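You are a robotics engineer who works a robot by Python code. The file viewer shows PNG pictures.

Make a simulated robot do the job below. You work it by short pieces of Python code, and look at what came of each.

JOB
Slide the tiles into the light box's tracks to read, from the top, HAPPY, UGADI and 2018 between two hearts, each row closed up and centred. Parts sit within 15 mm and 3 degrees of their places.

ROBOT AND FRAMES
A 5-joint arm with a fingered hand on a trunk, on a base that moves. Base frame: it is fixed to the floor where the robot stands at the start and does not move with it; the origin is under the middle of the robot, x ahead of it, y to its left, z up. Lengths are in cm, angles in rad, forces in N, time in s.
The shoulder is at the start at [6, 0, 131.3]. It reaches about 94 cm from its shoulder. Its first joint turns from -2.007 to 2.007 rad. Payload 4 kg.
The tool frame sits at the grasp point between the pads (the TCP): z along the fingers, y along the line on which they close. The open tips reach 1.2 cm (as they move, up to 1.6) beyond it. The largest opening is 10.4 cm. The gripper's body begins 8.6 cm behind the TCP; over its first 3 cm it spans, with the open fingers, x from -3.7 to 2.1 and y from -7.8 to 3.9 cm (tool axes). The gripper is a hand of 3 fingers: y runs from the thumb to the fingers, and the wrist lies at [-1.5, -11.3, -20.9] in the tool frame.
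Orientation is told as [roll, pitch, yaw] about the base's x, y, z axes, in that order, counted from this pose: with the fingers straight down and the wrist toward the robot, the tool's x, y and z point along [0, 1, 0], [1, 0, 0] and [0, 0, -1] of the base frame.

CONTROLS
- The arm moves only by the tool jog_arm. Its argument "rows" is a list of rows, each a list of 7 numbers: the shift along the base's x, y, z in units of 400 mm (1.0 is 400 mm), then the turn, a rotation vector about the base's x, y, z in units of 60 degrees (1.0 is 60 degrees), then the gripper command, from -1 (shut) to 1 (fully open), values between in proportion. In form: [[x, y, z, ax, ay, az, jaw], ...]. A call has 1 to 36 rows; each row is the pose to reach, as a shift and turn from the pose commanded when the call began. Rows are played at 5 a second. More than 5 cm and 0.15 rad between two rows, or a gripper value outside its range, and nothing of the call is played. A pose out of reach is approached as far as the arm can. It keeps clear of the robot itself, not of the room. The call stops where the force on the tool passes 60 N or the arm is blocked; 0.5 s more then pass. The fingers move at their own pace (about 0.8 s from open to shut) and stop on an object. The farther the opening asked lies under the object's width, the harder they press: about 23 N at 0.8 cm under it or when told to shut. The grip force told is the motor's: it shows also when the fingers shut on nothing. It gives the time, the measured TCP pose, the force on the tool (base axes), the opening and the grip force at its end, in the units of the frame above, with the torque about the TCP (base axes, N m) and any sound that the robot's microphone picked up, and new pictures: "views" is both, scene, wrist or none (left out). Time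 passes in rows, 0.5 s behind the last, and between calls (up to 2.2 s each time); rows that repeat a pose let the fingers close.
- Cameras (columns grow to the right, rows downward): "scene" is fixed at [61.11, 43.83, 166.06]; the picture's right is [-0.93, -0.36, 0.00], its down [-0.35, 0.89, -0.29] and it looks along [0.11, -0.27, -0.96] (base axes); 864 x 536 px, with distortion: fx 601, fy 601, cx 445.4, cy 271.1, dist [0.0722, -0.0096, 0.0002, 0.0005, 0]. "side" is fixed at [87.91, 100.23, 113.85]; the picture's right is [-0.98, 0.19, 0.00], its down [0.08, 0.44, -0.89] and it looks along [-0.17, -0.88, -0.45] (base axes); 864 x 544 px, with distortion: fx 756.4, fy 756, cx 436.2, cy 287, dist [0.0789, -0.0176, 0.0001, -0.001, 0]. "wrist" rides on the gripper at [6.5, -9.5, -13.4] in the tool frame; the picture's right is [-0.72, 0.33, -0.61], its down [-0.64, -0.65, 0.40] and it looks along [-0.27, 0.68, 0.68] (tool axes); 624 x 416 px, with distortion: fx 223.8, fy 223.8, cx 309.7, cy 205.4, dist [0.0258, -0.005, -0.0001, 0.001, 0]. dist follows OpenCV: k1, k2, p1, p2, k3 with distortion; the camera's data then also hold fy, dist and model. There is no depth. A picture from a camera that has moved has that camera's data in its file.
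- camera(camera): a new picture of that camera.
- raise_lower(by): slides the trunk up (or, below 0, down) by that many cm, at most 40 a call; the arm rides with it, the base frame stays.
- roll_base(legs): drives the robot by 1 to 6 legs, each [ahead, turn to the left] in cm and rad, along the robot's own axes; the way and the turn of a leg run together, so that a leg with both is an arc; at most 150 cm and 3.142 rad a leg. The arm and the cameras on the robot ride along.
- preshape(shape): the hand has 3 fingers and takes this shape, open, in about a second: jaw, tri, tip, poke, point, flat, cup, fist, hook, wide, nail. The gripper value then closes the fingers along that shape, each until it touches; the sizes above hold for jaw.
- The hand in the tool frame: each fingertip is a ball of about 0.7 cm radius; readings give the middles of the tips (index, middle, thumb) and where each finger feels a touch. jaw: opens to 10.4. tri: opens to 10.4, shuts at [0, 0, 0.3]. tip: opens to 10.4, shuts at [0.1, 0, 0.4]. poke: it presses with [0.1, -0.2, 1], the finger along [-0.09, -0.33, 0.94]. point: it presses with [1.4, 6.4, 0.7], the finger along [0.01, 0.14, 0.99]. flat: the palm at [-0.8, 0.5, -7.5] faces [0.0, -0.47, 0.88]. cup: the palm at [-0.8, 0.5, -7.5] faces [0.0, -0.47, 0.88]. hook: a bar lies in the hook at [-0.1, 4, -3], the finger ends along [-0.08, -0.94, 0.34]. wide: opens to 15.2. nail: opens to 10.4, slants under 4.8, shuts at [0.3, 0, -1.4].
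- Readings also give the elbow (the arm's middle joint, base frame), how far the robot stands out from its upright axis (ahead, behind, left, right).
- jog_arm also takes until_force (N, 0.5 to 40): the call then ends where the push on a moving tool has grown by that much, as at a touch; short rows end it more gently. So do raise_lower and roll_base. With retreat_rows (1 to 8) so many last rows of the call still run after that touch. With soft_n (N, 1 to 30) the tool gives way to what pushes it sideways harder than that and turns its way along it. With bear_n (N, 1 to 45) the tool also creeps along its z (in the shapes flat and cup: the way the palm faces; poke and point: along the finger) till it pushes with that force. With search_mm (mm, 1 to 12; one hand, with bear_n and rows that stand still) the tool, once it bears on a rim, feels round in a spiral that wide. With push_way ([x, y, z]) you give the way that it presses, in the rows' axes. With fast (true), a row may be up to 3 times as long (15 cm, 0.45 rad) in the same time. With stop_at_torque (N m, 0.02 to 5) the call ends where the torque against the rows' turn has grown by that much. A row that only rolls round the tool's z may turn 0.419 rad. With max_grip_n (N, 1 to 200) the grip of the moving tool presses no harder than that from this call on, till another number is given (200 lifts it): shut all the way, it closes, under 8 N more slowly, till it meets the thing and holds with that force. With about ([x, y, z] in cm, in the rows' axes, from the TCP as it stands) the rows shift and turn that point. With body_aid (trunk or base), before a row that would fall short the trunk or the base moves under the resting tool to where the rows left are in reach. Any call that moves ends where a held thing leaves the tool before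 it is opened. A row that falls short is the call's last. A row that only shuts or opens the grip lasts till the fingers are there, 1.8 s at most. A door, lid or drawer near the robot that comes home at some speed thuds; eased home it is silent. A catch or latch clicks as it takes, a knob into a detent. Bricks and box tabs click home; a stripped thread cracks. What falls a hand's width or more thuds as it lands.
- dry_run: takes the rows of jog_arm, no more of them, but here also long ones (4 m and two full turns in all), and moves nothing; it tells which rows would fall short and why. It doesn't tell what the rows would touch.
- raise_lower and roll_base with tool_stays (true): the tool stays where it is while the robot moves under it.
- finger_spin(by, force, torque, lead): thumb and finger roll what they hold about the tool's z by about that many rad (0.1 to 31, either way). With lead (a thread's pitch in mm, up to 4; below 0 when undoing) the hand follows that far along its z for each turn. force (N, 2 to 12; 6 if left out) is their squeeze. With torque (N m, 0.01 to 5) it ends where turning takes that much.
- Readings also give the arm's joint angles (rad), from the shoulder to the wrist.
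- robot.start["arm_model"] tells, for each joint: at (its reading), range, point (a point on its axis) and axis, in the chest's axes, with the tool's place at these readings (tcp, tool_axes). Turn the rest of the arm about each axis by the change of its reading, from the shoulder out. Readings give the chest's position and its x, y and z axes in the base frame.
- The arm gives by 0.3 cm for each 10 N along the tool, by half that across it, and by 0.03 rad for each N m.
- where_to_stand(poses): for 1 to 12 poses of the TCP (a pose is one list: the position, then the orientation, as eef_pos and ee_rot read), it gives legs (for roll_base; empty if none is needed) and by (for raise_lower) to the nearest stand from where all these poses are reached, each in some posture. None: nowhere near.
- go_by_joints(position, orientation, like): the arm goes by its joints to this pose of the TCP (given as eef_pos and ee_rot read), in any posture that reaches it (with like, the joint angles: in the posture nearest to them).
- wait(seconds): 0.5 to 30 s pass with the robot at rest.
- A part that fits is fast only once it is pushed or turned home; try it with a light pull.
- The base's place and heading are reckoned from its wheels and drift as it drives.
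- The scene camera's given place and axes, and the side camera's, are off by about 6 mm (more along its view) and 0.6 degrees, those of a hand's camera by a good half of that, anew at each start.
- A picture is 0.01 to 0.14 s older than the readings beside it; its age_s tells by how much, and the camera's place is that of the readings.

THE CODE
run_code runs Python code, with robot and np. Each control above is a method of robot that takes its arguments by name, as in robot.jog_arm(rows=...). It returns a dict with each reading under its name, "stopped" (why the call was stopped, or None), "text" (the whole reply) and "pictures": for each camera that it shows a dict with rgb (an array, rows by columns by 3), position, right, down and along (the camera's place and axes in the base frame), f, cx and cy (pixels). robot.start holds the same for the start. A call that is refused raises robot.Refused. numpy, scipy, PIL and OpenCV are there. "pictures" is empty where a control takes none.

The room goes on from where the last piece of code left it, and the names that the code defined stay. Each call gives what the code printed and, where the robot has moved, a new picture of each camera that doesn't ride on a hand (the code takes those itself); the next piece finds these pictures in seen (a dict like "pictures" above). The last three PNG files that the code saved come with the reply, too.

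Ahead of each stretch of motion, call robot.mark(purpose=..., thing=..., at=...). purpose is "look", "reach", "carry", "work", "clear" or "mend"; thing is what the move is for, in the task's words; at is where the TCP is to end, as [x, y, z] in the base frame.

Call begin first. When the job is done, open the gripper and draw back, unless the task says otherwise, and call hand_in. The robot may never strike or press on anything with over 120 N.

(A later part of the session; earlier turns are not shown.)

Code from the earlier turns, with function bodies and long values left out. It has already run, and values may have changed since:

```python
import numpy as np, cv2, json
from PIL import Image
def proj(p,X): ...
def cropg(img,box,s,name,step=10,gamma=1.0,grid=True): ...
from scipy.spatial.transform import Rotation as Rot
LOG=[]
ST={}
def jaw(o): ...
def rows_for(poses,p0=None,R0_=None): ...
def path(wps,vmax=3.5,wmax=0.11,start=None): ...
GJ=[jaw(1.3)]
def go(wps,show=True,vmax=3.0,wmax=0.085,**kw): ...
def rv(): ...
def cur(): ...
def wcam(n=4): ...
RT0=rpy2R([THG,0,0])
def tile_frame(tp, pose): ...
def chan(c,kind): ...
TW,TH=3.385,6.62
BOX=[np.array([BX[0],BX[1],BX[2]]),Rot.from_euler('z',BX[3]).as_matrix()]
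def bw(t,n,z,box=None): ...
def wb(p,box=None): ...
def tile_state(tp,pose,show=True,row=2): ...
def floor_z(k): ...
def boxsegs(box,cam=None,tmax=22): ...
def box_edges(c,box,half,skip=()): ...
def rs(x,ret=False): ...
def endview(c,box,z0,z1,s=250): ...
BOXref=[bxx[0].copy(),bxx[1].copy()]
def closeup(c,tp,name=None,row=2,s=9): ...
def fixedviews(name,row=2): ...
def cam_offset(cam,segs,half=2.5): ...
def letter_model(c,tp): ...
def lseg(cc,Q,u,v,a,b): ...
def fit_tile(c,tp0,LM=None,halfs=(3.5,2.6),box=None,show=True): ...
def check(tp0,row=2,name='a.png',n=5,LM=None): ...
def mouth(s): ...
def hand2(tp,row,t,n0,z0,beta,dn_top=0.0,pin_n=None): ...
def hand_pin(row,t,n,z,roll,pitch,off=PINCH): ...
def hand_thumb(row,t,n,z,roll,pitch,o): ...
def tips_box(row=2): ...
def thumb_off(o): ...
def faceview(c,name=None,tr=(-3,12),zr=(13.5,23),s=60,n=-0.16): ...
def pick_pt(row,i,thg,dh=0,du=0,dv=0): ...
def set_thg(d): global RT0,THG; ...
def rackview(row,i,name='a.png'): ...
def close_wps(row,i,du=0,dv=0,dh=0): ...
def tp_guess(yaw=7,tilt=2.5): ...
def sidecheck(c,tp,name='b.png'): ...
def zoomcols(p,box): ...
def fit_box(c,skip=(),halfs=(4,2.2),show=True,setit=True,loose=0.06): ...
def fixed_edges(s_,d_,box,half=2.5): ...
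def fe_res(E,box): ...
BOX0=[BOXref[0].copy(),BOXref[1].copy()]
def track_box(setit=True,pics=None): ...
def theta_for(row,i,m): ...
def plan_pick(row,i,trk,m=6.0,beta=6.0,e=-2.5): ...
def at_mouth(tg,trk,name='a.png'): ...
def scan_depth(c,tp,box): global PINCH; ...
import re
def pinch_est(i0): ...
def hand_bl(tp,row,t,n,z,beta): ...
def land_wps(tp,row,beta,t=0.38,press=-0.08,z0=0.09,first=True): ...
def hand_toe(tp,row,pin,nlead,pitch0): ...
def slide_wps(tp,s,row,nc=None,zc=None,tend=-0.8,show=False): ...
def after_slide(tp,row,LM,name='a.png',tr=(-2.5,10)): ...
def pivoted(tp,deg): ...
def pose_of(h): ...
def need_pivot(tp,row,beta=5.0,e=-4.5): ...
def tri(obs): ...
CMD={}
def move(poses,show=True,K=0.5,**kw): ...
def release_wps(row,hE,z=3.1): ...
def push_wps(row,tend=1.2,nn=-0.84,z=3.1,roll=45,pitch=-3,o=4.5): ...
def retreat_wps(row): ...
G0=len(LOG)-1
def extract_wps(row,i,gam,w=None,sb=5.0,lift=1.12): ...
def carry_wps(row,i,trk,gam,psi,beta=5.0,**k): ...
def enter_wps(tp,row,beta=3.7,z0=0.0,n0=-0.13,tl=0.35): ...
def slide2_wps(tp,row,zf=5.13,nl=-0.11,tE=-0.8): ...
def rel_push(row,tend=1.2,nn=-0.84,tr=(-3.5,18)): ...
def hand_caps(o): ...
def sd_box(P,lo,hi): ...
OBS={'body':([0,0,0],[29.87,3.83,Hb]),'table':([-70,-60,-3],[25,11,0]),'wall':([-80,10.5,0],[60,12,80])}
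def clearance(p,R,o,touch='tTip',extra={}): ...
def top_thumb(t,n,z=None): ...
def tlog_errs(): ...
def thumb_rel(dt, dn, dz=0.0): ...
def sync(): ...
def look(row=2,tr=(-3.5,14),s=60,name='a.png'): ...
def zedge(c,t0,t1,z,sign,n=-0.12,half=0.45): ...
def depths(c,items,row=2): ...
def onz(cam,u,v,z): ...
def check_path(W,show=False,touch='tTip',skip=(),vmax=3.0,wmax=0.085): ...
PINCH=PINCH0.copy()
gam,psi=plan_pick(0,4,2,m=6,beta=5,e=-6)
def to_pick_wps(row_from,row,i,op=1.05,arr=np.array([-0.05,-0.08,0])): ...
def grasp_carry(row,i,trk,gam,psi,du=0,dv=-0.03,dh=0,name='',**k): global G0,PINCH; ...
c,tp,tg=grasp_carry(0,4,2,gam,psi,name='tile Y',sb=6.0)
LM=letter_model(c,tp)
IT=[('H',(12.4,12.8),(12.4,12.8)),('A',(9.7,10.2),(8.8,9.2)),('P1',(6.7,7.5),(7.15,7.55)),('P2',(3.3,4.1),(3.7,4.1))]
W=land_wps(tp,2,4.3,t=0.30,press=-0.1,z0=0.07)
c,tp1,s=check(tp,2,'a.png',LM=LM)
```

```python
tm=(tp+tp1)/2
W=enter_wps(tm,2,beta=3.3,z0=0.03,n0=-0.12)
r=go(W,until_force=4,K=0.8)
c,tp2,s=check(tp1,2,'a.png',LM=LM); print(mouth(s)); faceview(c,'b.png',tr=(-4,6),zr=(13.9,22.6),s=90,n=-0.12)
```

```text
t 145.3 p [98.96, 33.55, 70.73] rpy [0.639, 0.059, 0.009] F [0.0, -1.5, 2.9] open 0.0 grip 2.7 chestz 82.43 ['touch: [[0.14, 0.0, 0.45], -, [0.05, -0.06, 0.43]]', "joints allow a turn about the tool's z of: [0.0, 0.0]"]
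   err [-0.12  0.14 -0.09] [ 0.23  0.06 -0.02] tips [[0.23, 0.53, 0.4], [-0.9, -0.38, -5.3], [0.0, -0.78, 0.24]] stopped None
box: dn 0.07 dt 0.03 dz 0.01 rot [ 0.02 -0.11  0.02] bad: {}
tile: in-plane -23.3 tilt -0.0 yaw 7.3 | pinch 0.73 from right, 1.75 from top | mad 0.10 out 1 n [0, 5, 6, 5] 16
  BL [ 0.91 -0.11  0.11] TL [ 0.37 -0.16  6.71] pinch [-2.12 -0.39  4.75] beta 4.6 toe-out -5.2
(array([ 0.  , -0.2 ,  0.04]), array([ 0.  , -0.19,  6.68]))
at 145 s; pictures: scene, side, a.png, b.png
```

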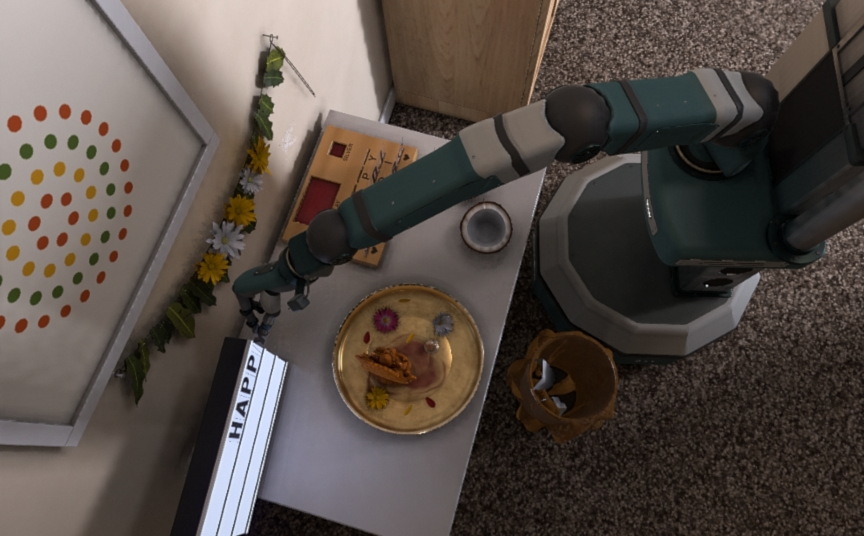

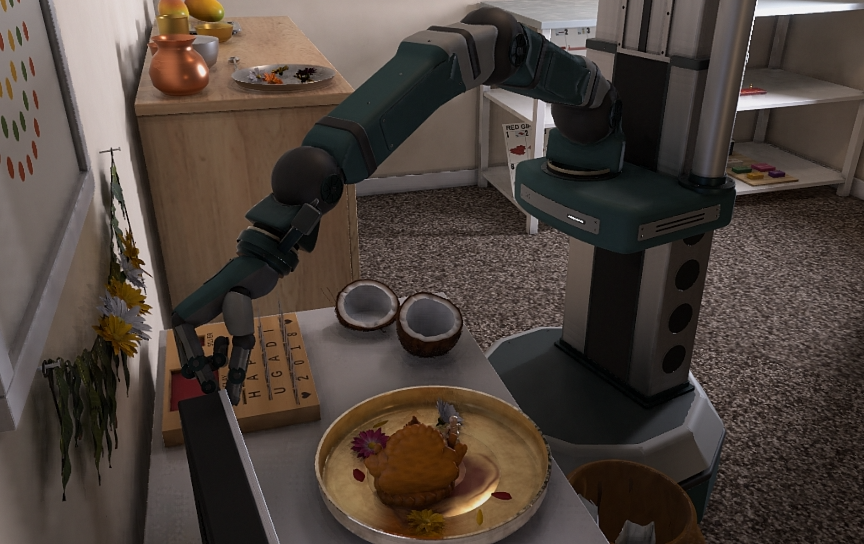

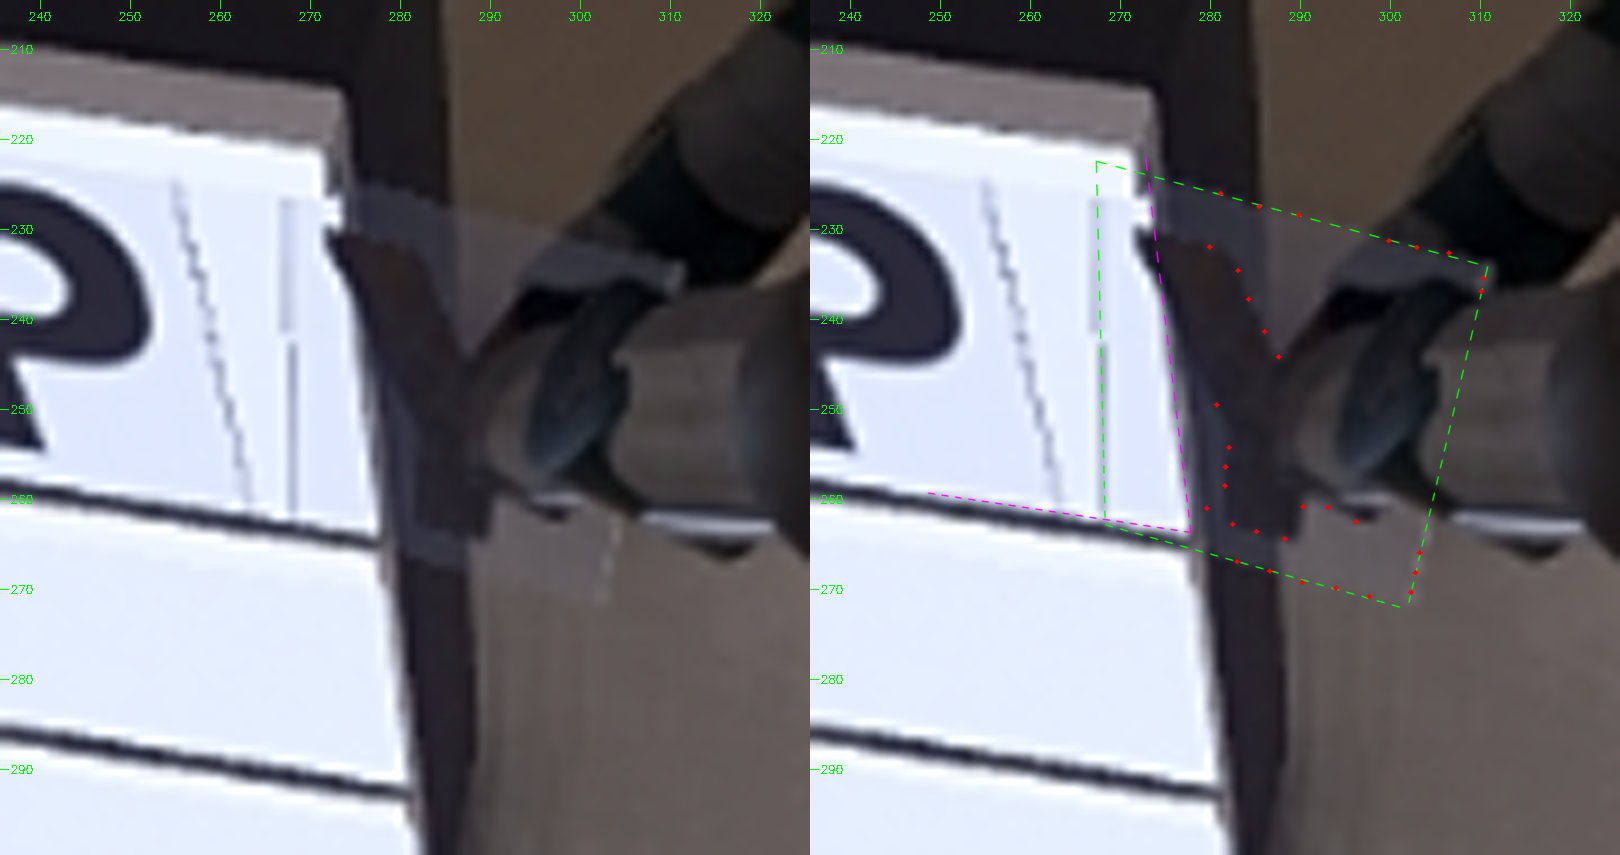

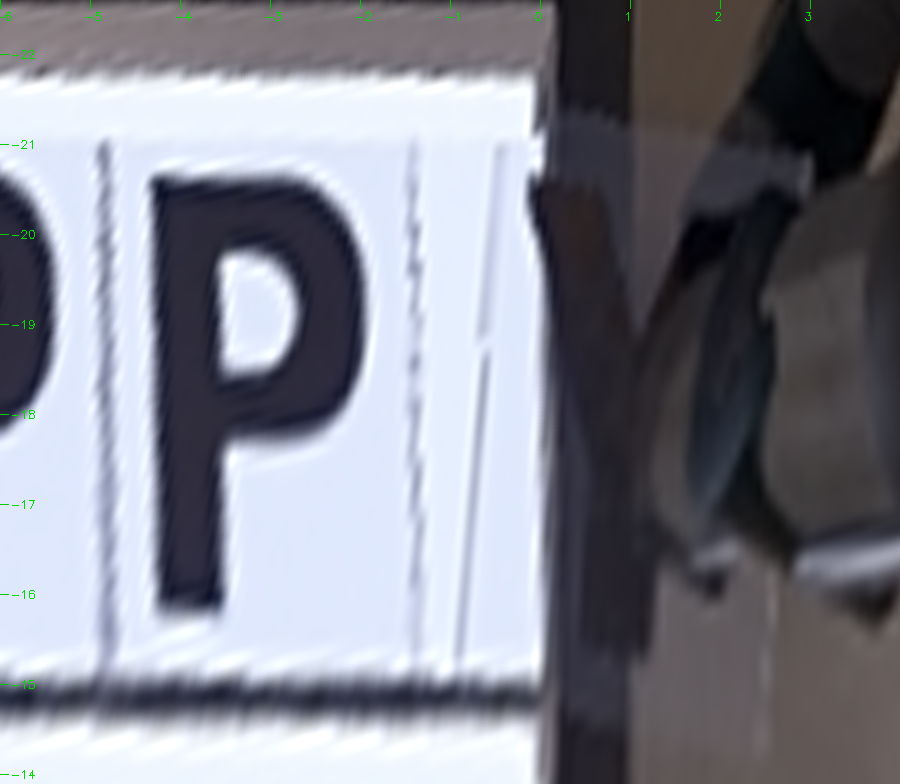

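```python
def slide2_wps(tp,row,zf=5.12,nl=-0.08,npin=-0.22,tE=-0.8,dz1=0.0):
    s=tile_state(tp,cur(),False,row); z1=s['pin'][2]+dz1; cc,Q=tile_frame(tp,cur()); pin=Q.T@(cur()[0]+cur()[1]@PINCH-cc); zf=zf+(1.5-(TH/2-pin[2]))
    return [(*hand_toe(tp,row,(s['pin'][0]+0.45,npin-0.04,0.75*z1+0.25*zf),nl,ST['ee_rot'][1]),-1,2),(*hand_toe(tp,row,(tE,npin,zf),nl,ST['ee_rot'][1]),-1,3)]
tq=tp2.copy(); tq[3:]=0.5*(tp2[3:]+tp[3:]); pinA=RT0@PINCH; tq[:3]=pinA+Rot.from_euler('xyz',tq[3:]).as_matrix()@Rot.from_euler('xyz',tp2[3:]).as_matrix().T@(tp2[:3]-pinA)
W=slide2_wps(tq,2,zf=5.15,dz1=0.08)
for w in W: 
    s=tile_state(tq,pose_of(w),True,2); print(np.degrees(w[1:3]))
r=go(W,until_force=4,K=0.8)
c,tp3,s=after_slide(tp2,2,LM,'a.png',tr=(-2.5,17)); track_box(False);
```

```text
BL [ 1.25 -0.08  0.14] TL [ 0.87 -0.08  6.75] pinch [-1.67 -0.26  4.84] beta 3.3 toe-out -3.9
[35.98  3.36]
  BL [ 2.1  -0.08  0.17] TL [ 1.76 -0.08  6.78] pinch [-0.8  -0.22  4.9 ] beta 2.9 toe-out -3.0
[35.6   3.25]
t 146.7 p [98.79, 34.72, 70.88] rpy [0.62, 0.061, 0.034] F [0.4, -0.1, 2.3] open 0.0 grip 2.7 chestz 82.43 ['touch: [[0.15, 0.05, 0.43], -, [0.08, -0.02, 0.43]]', "joints allow a turn about the tool's z of: [0.0, 0.0]"]
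   err [-0.1  -0.1  -0.06] [-0.13  0.24  0.03] tips [[0.23, 0.53, 0.4], [-0.9, -0.38, -5.3], [0.0, -0.78, 0.24]] stopped None
box: dn -0.03 dt -0.00 dz -0.04 rot [-0.01 -0.02  0.07] bad: {}
tile: in-plane -25.3 tilt -0.1 yaw 8.1 | pinch 0.73 from right, 1.77 from top | mad 0.07 out 1 n [0, 5, 3, 2] 17
  BL [ 1.94 -0.09  0.11] TL [ 1.76 -0.13  6.72] pinch [-0.84 -0.25  4.88] beta 1.6 toe-out -3.0
(array([ 0.  , -0.19,  0.05]), array([ 0.  , -0.22,  6.67]))
box moved: n 0.010 t 1.776 yaw -0.62 {}
at 147 s; pictures: scene, side, a.png
```

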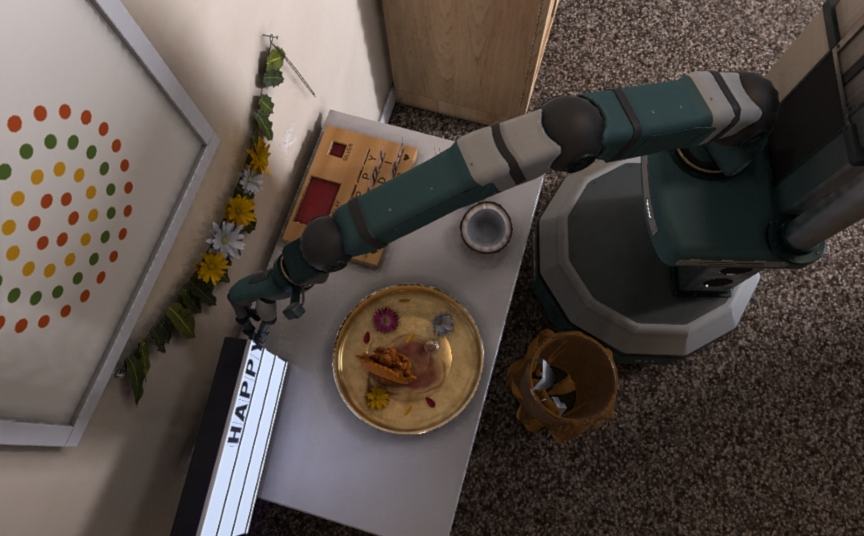

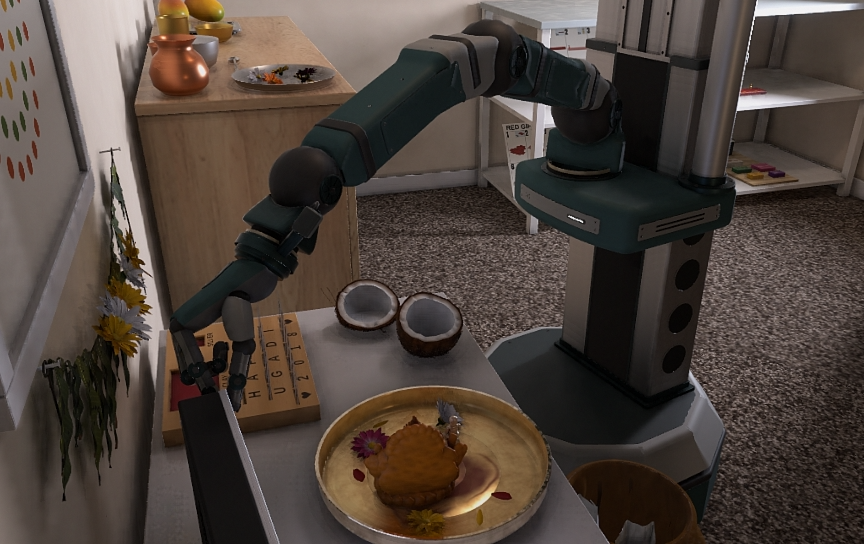

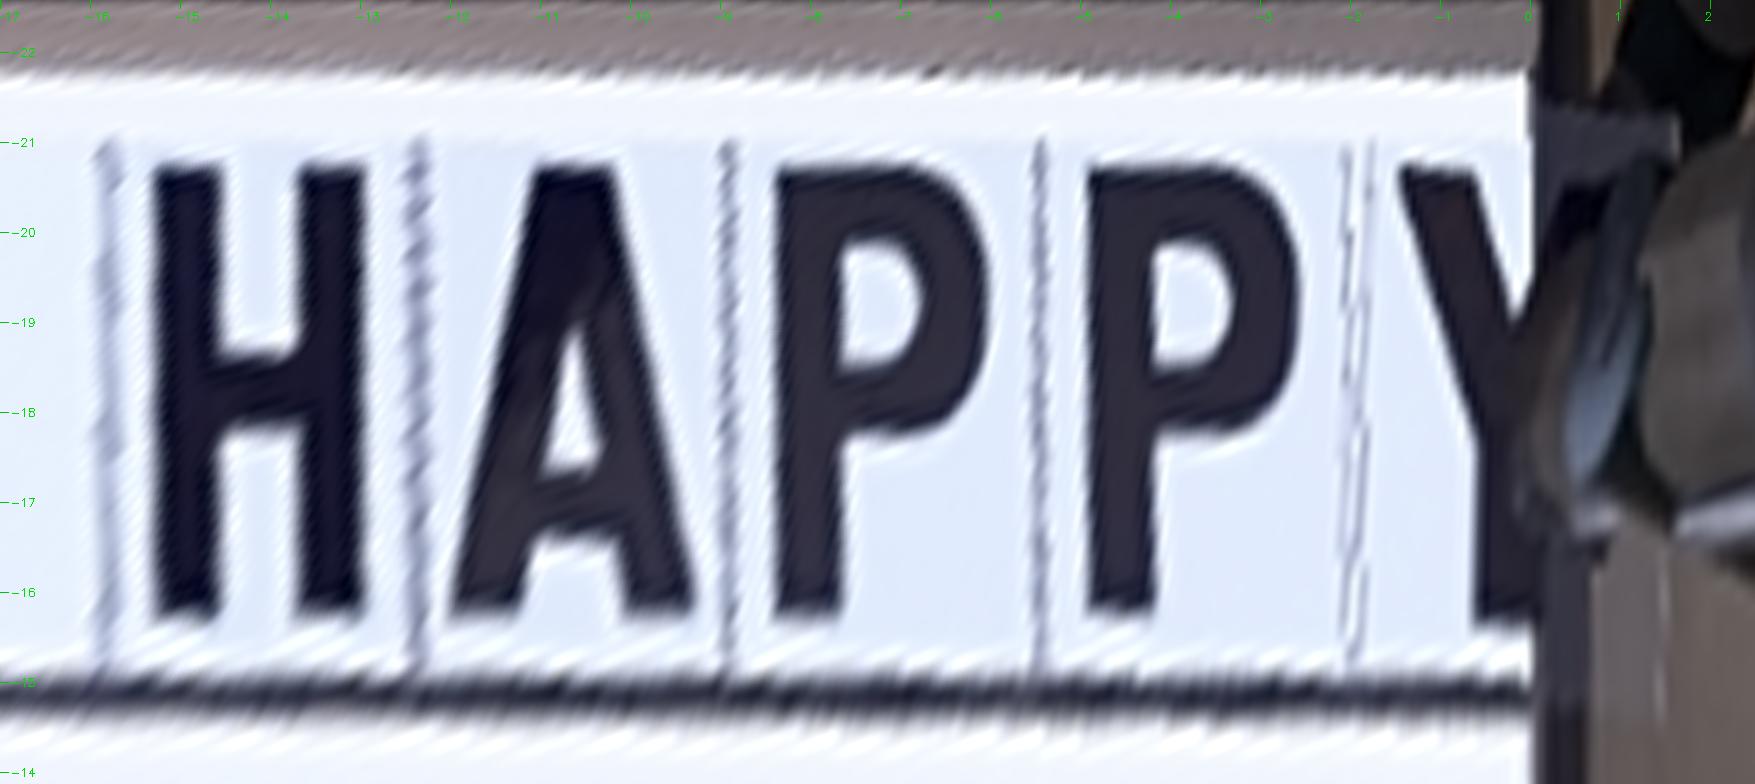

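```python
TOP=dict(roll=35,pitch=-32,o=6.5,z=4.6)
OBS['tile']=([-1.55,-0.25,floor_z(2)],[0,-0.05,floor_z(2)+6.7])
hE=(CMD['p'],ST['ee_rot'][0],ST['ee_rot'][1])
W=[(*hE,jaw(1.4),1),(*hand_thumb(2,-1.7,-1.8,4.8,35,-8,4.2),3),(*hand_thumb(2,-0.9,-1.6,4.7,35,-27,6.5),3),(*top_thumb(0.8,-1.3),2)]
check_path(W+[(*top_thumb(0.9,-0.7),2),(*top_thumb(9,-0.7),4)],True)
print(robot.dry_run(rows=rows_for(path(W+[(*top_thumb(9.2,-0.6),4)],3.0,0.085),CMD['p'],CMD['R']))['text'])
```

```text
0 [-1.1 -0.2 20. ] [36.  3.  2.] reach 66.7 [(('iTip', 'body'), 0.38), (('iTip', 'tile'), 0.47), (('tTip', 'tile'), 0.65)]
1 [-1.4  0.1 20. ] [35.  2.  3.] reach 66.5 [(('iTip', 'body'), 0.71), (('tTip', 'tile'), 0.99), (('iTip', 'tile'), 1.32)]
2 [-1.9  0.6 20.2] [35. -3.  5.] reach 65.8 [(('tTip', 'tile'), 0.98), (('iTip', 'body'), 1.18), (('mProx', 'flowers'), 1.36)]
3 [-2.2  1.  20.3] [35. -8.  7.] reach 65.1 [(('tTip', 'tile'), 1.0), (('mProx', 'flowers'), 1.08), (('iProx', 'flowers'), 1.21)]
4 [-2.   1.4 20.7] [ 35. -14.   9.] reach 64.2 [(('mProx', 'flowers'), 1.12), (('tTip', 'tile'), 1.14), (('mMid', 'flowers'), 1.34)]
5 [-1.6  1.7 21.3] [ 35. -22.  11.] reach 63.5 [(('tTip', 'tile'), 1.13), (('mProx', 'flowers'), 1.41), (('iTip', 'body'), 1.43)]
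6 [-1.1  1.9 21.6] [ 35. -27.  12.] reach 63.2 [(('tTip', 'tile'), 0.95), (('iTip', 'body'), 1.63), (('mProx', 'flowers'), 1.82)]
7 [-0.1  2.  21.8] [ 35. -30.  13.] reach 63.3 [(('tTip', 'tile'), 0.73), (('tTip', 'rail3'), 1.64), (('iTip', 'body'), 1.68)]
8 [ 0.7  2.  21.8] [ 35. -32.  14.] reach 63.6 [(('tTip', 'tile'), 0.83), (('tTip', 'body'), 1.51), (('tTip', 'rail3'), 1.6)]
9 [ 0.8  2.3 21.8] [ 35. -32.  14.] reach 63.9 [(('tTip', 'tile'), 0.61), (('tTip', 'body'), 1.21), (('tTip', 'rail3'), 1.4)]
10 [ 0.8  2.6 21.8] [ 35. -32.  14.] reach 64.2 [(('tTip', 'tile'), 0.43), (('tTip', 'body'), 0.91), (('tMid', 'tile'), 1.17)]
11 [ 2.2  2.7 21.8] [ 35. -32.  15.] reach 64.9 [(('mTip', 'body'), 0.85), (('mMid', 'body'), 0.85), (('tTip', 'body'), 0.88)]
12 [ 5.1  2.7 21.8] [ 35. -32.  16.] reach 66.5 [(('mTip', 'body'), 0.76), (('mMid', 'body'), 0.76), (('tTip', 'body'), 0.87)]
13 [ 7.9  2.6 21.8] [ 35. -32.  18.] reach 68.1 [(('mTip', 'body'), 0.76), (('mMid', 'body'), 0.76), (('tTip', 'body'), 0.86)]
14 [ 9.2  2.6 21.8] [ 35. -32.  18.] reach 68.9 [(('mTip', 'body'), 0.76), (('mMid', 'body'), 0.76), (('tTip', 'body'), 0.86)]
least clearances [(('iTip', 'body'), (0.38, 0)), (('tTip', 'tile'), (0.43, 10)), (('iTip', 'tile'), (0.47, 0)), (('mTip', 'body'), (0.76, 12)), (('mMid', 'body'), (0.76, 12))]
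every row is in reach
fingertips at the last pose, as now bent (base frame): [[99.8, 46.2, 72.8], [98.3, 41.4, 75.7], [99.0, 45.7, 72.1]]
at 147 s; pictures: scene, side
```

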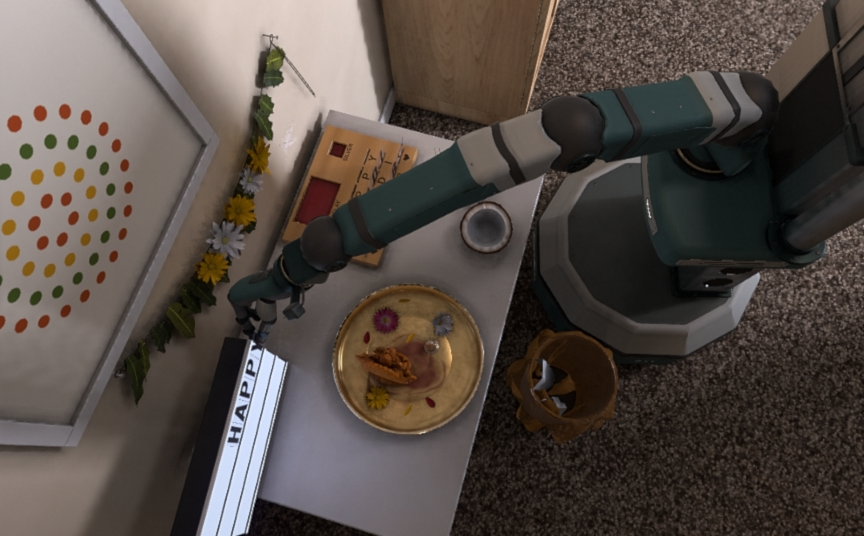

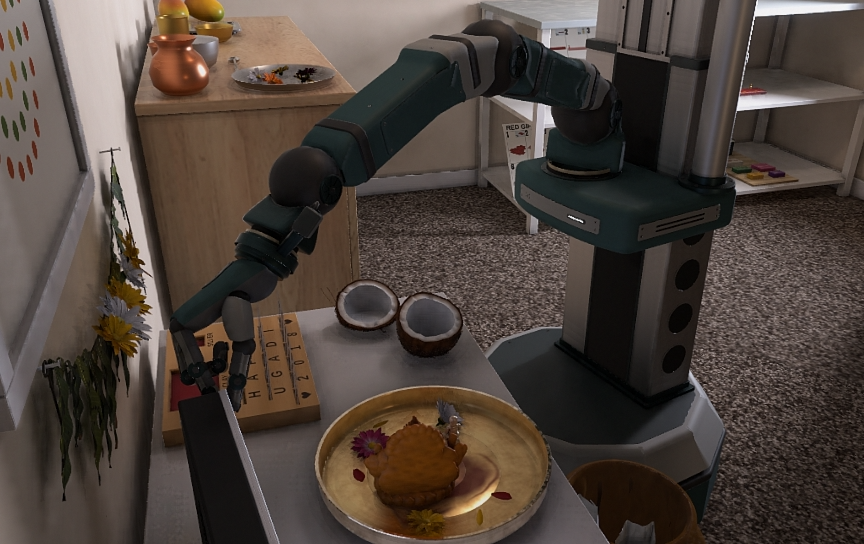

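```python
robot.mark(purpose='work',thing='row HAPPY',at=list(map(float,top_thumb(8.8,-0.7)[0])))
r=go(W,K=1.0); del OBS['tile']; c=look(tr=(-3.5,17))
```

```text
t 149.0 p [100.52, 36.98, 72.72] rpy [0.615, -0.564, 0.245] F [0.1, -0.6, -0.4] open 6.43 grip 0.1 chestz 82.43 ["joints allow a turn about the tool's z of: [0.0, 0.0]"]
   err [-0.   -0.06 -0.02] [ 0.24 -0.26  0.04] tips [[0.05, 3.89, 0.38], [-0.94, -0.45, -4.65], [-0.03, -4.11, 0.31]] stopped None
box: dn 0.39 dt -0.11 dz 0.04 rot [-0.12 -0.17  1.06] bad: {'d2': 0.45}
[[ 1.04  5.07  8.68]
 [-2.76 -0.43  9.36]
 [ 0.83 -1.7   4.43]]
at 149 s; pictures: scene, side, a.png
```

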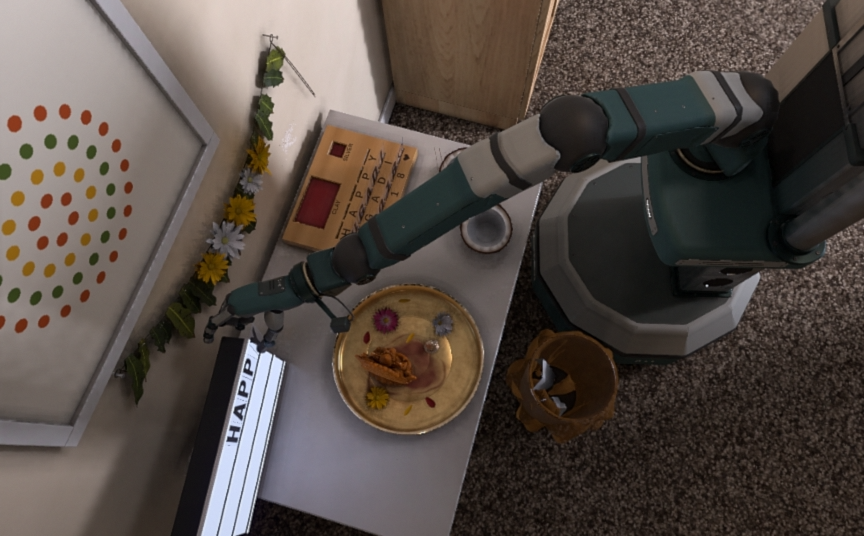

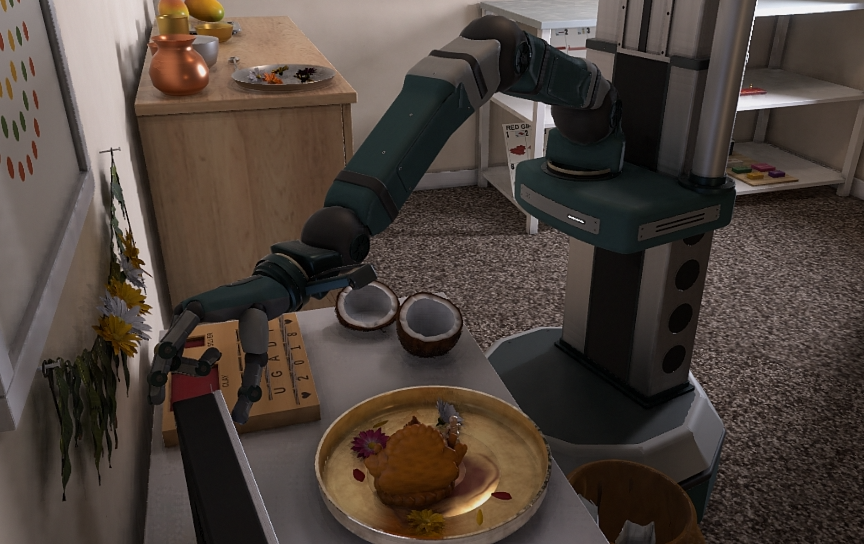

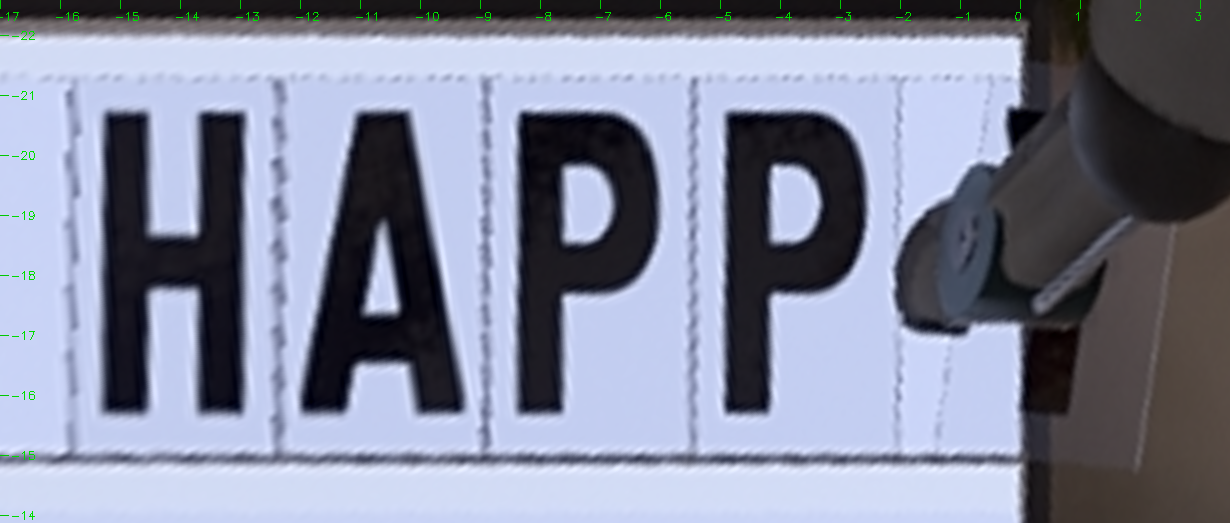

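```python
def reref():
    O,Q=BOX; d=BOX0[1].T@(O-BOX0[0]); yw=Rot.from_matrix(BOX0[1].T@Q).as_rotvec()[2]
    BOXref[:]=[BOX0[0]+BOX0[1]@np.array([d[0],d[1],0]),BOX0[1]@Rot.from_euler('z',yw).as_matrix()]
reref(); s_,d_=track_box(True); s_,d_=track_box(True)
c=wcam(8); fit_box(c); faceview(c,'a.png',tr=(-4,5),zr=(13.9,22.6),s=100,n=-0.12); print(tips_box(2))
u,v=proj(d_,bw(0,0,19))[0].astype(int); Image.fromarray(cropg(d_['rgb'],(u-40,v-45,u+40,v+35),10,None,gamma=0.55)).save('b.png')
print([ (L['time'],L['opening']) for L in LOG[-4:]])
```

```text
box moved: n 0.470 t 1.693 yaw 0.50 {}
box moved: n 0.470 t 1.694 yaw 0.50 {}
box: dn -0.05 dt -0.03 dz 0.03 rot [-0.11 -0.15 -0.03] bad: {'d2': 0.49, 'face2': 0.43}
[[ 1.04  5.05  8.69]
 [-2.76 -0.45  9.37]
 [ 0.84 -1.72  4.44]]
[(144.1, 0.0), (145.3, 0.0), (146.7, 0.0), (149.0, 6.43)]
at 149 s; pictures: a.png, b.png
```

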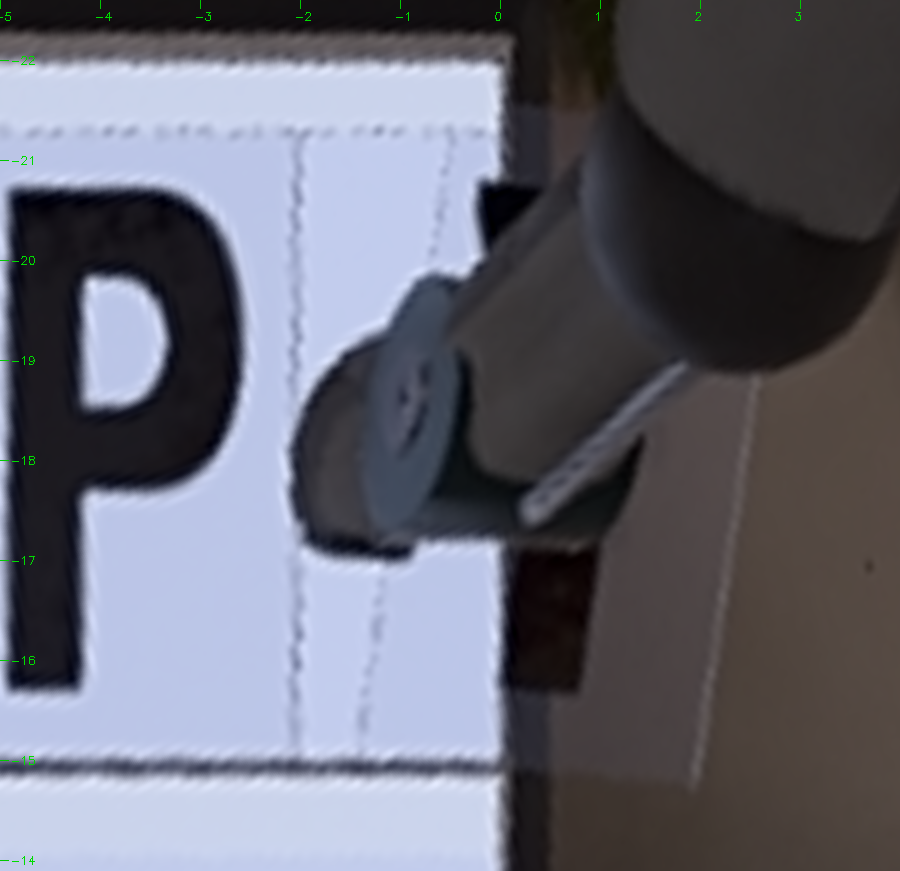

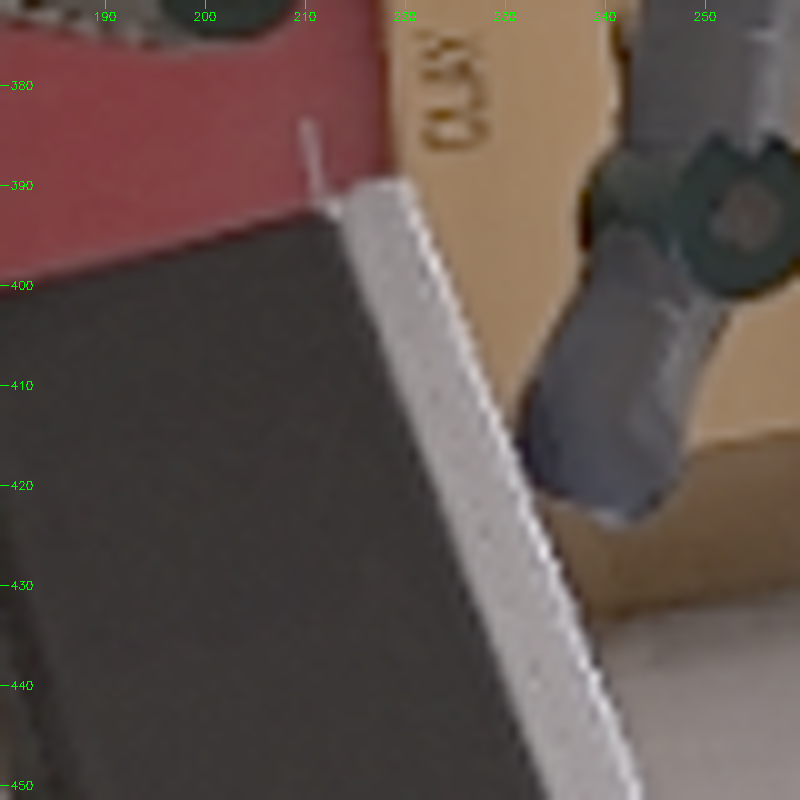

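```python
def thumb_to(row,t,n,z):
    d=np.array([t,n,z])-tips_box(row)[2]; return thumb_rel(*d)
sync()
robot.mark(purpose='mend',thing='tile Y',at=list(map(float,thumb_to(2,1.3,-0.66,4.3)[0])))
W=[(*thumb_to(2,0.33,-1.15,4.3),2),(*thumb_to(2,0.3,-0.68,4.3),2),(*thumb_to(2,0.35,-0.64,4.3),1),(*thumb_to(2,1.35,-0.64,4.25),3)]
r=go(W,K=1.0); c=look(tr=(-3.5,17))
```

```text
t 150.9 p [101.48, 37.65, 72.49] rpy [0.614, -0.561, 0.243] F [0.1, -0.6, 0.6] open 6.42 grip 0.1 chestz 82.43 ['touch: [-, -, [-0.26, -3.45, 0.54]]', "joints allow a turn about the tool's z of: [0.0, 0.0]"]
   err [-0.03 -0.04  0.01] [-0.09  0.1   0.06] tips [[0.05, 3.89, 0.38], [-0.94, -0.45, -4.65], [0.01, -3.98, 0.36]] stopped None
box: dn -0.00 dt -0.04 dz 0.05 rot [-0.07 -0.16  0.01] bad: {'d2': 0.45}
[[ 1.52  6.05  8.47]
 [-2.26  0.55  9.17]
 [ 1.39 -0.61  4.29]]
at 151 s; pictures: scene, side, a.png
```

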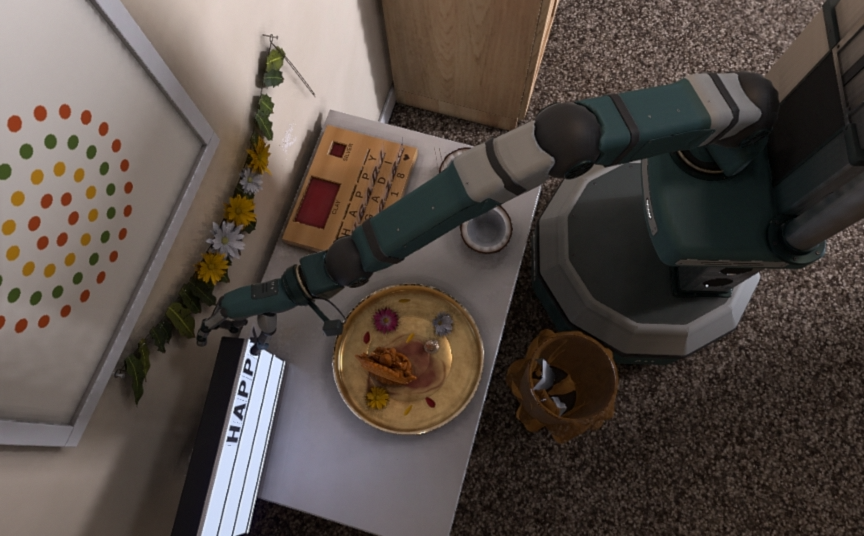

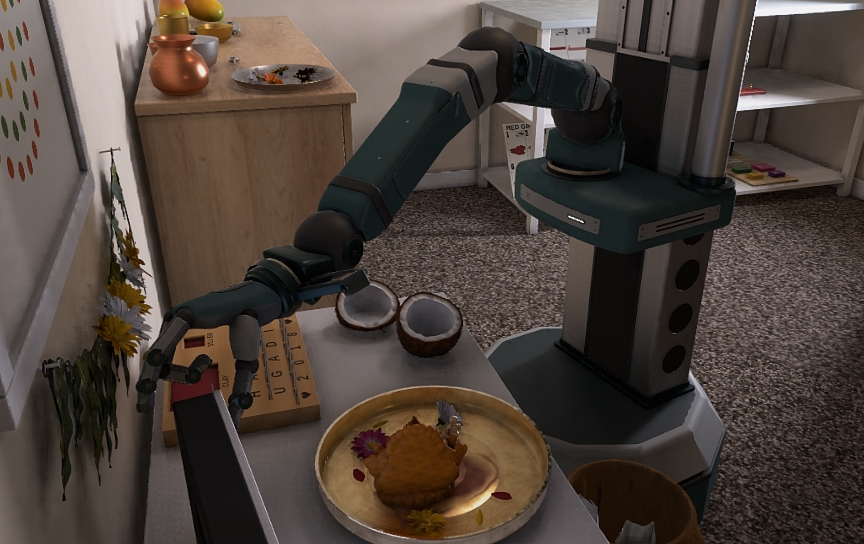

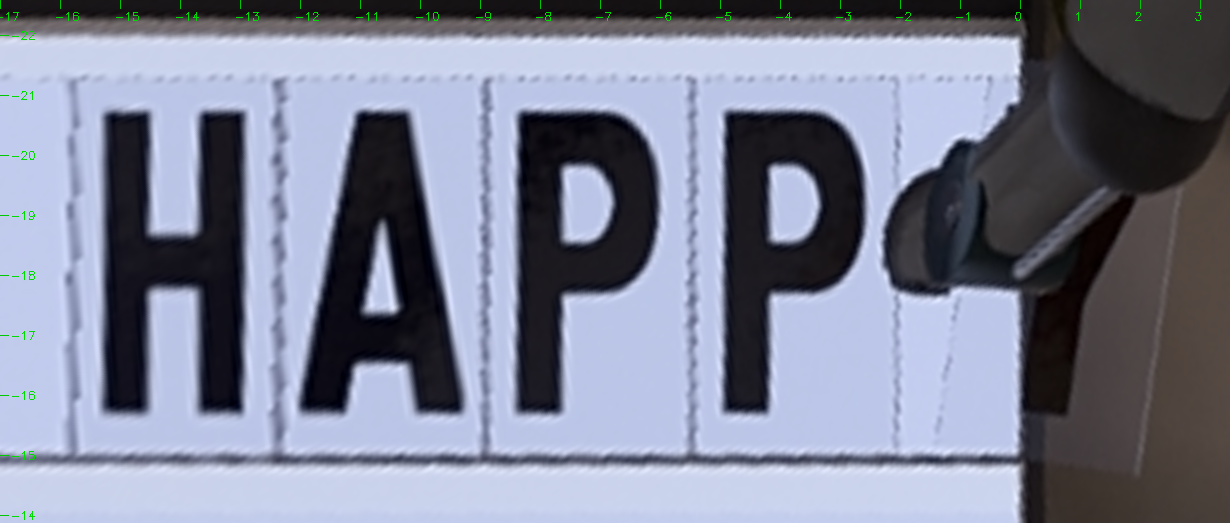

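```python
def thumb_nom(row=2):
    p,R=cur(); return wb(p+R@thumb_off((GJ[0]+1)*5.2))-[0,0,floor_z(row)]
def thumb_to(row,t,n,z):
    d=np.array([t,n,z])-thumb_nom(row); return thumb_rel(*d)
def touchpt(row=2):
    m=re.search(r'touch: (.*)',ST['text'])
    if not m: return None
    p,R=cur(); return [wb(p+R@np.array(eval(x)))-[0,0,floor_z(row)] for x in re.findall(r'\[[^\[\]]*\]',m.group(1))]
print(thumb_nom(),touchpt())
sync()
W=[(*thumb_to(2,1.3,-1.25,4.3),2),(*thumb_to(2,0.15,-1.25,4.3),2),(*thumb_to(2,0.15,-0.85,4.3),1),(*thumb_to(2,0.3,-0.52,4.3),2)]
r=go(W,K=1.0); c=look(tr=(-3.5,17)); print(thumb_nom(),touchpt())
```

```text
[ 1.38 -0.72  4.3 ] [array([ 1.29, -0.  ,  4.32])]
t 152.9 p [102.09, 36.77, 72.55] rpy [0.613, -0.565, 0.233] F [-1.0, -1.0, 0.4] open 6.46 grip 0.1 chestz 82.43 ['touch: [-, -, [-0.29, -3.44, 0.61]]', "joints allow a turn about the tool's z of: [0.0, 0.0]"]
   err [0.1  0.13 0.03] [ 0.02 -0.2   0.14] tips [[0.05, 3.89, 0.38], [-0.94, -0.45, -4.65], [-0.08, -4.06, 0.3]] stopped None
box: dn 0.29 dt 0.02 dz 0.18 rot [-0.02  0.19  0.38] bad: {}
[[ 0.38  6.04  8.42]
 [-3.31  0.46  9.07]
 [ 0.25 -0.66  4.13]]
[ 0.34 -0.7   4.18] [array([0.26, 0.06, 4.15])]
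at 153 s; pictures: scene, side, a.png
```

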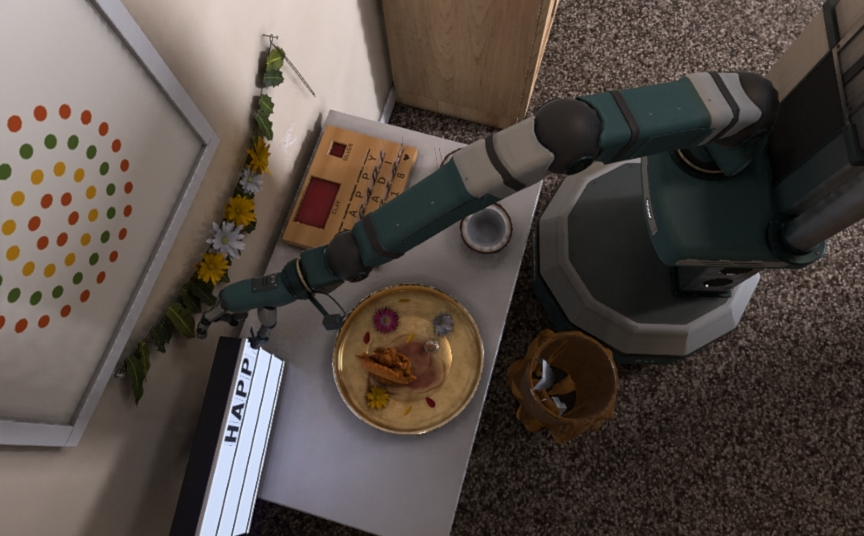

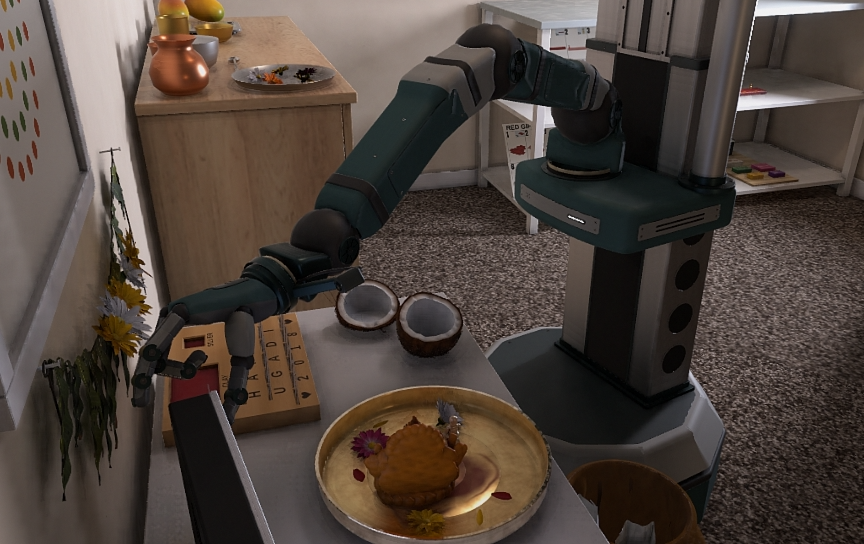

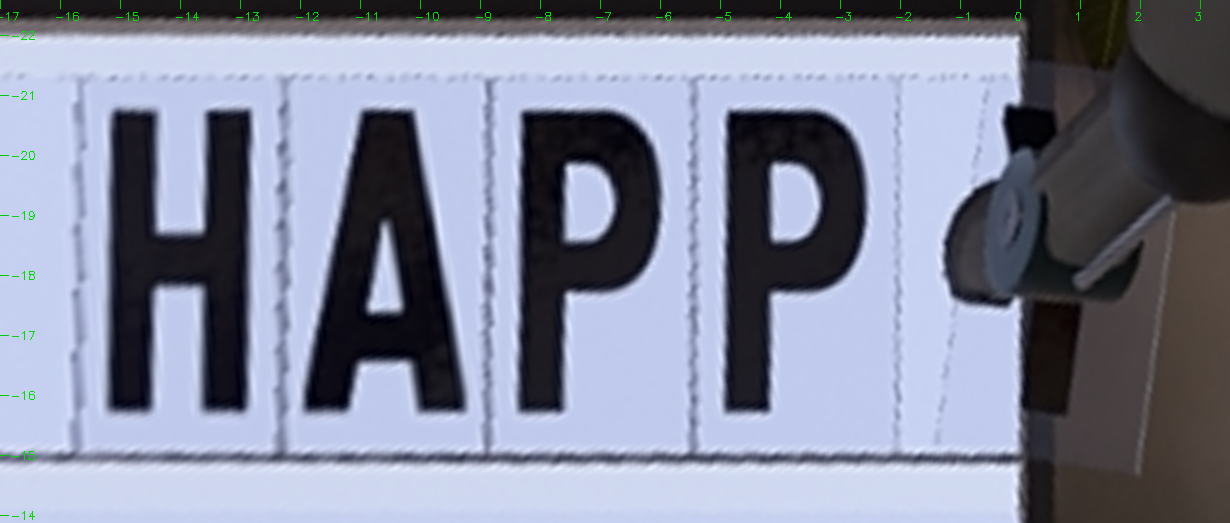

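```python
sync()
W=[(*thumb_rel(0.4,-0.04,0),1),(*thumb_rel(1.35,-0.04,-0.03),3)]
r=go(W,K=1.0); c=look(tr=(-3.5,17)); print(thumb_nom(),touchpt())
```

```text
t 154.2 p [101.8, 38.08, 72.51] rpy [0.613, -0.561, 0.243] F [-0.2, 0.9, 0.1] open 6.31 grip 0.0 chestz 82.43 ['touch: [-, -, [-0.18, -3.39, 0.53]]', "joints allow a turn about the tool's z of: [0.0, 0.0]"]
   err [ 0.08 -0.01 -0.03] [-0.03  0.21 -0.05] tips [[0.05, 3.89, 0.38], [-0.94, -0.45, -4.65], [0.0, -4.03, 0.19]] stopped None
box: dn 0.36 dt -0.04 dz 0.09 rot [-0.05  0.79  0.22] bad: {}
[[ 1.85  5.9   8.51]
 [-1.91  0.37  9.12]
 [ 1.63 -0.81  4.31]]
[ 1.72 -0.8   4.22] [array([ 1.69, -0.07,  4.34])]
at 154 s; pictures: scene, side, a.png
```

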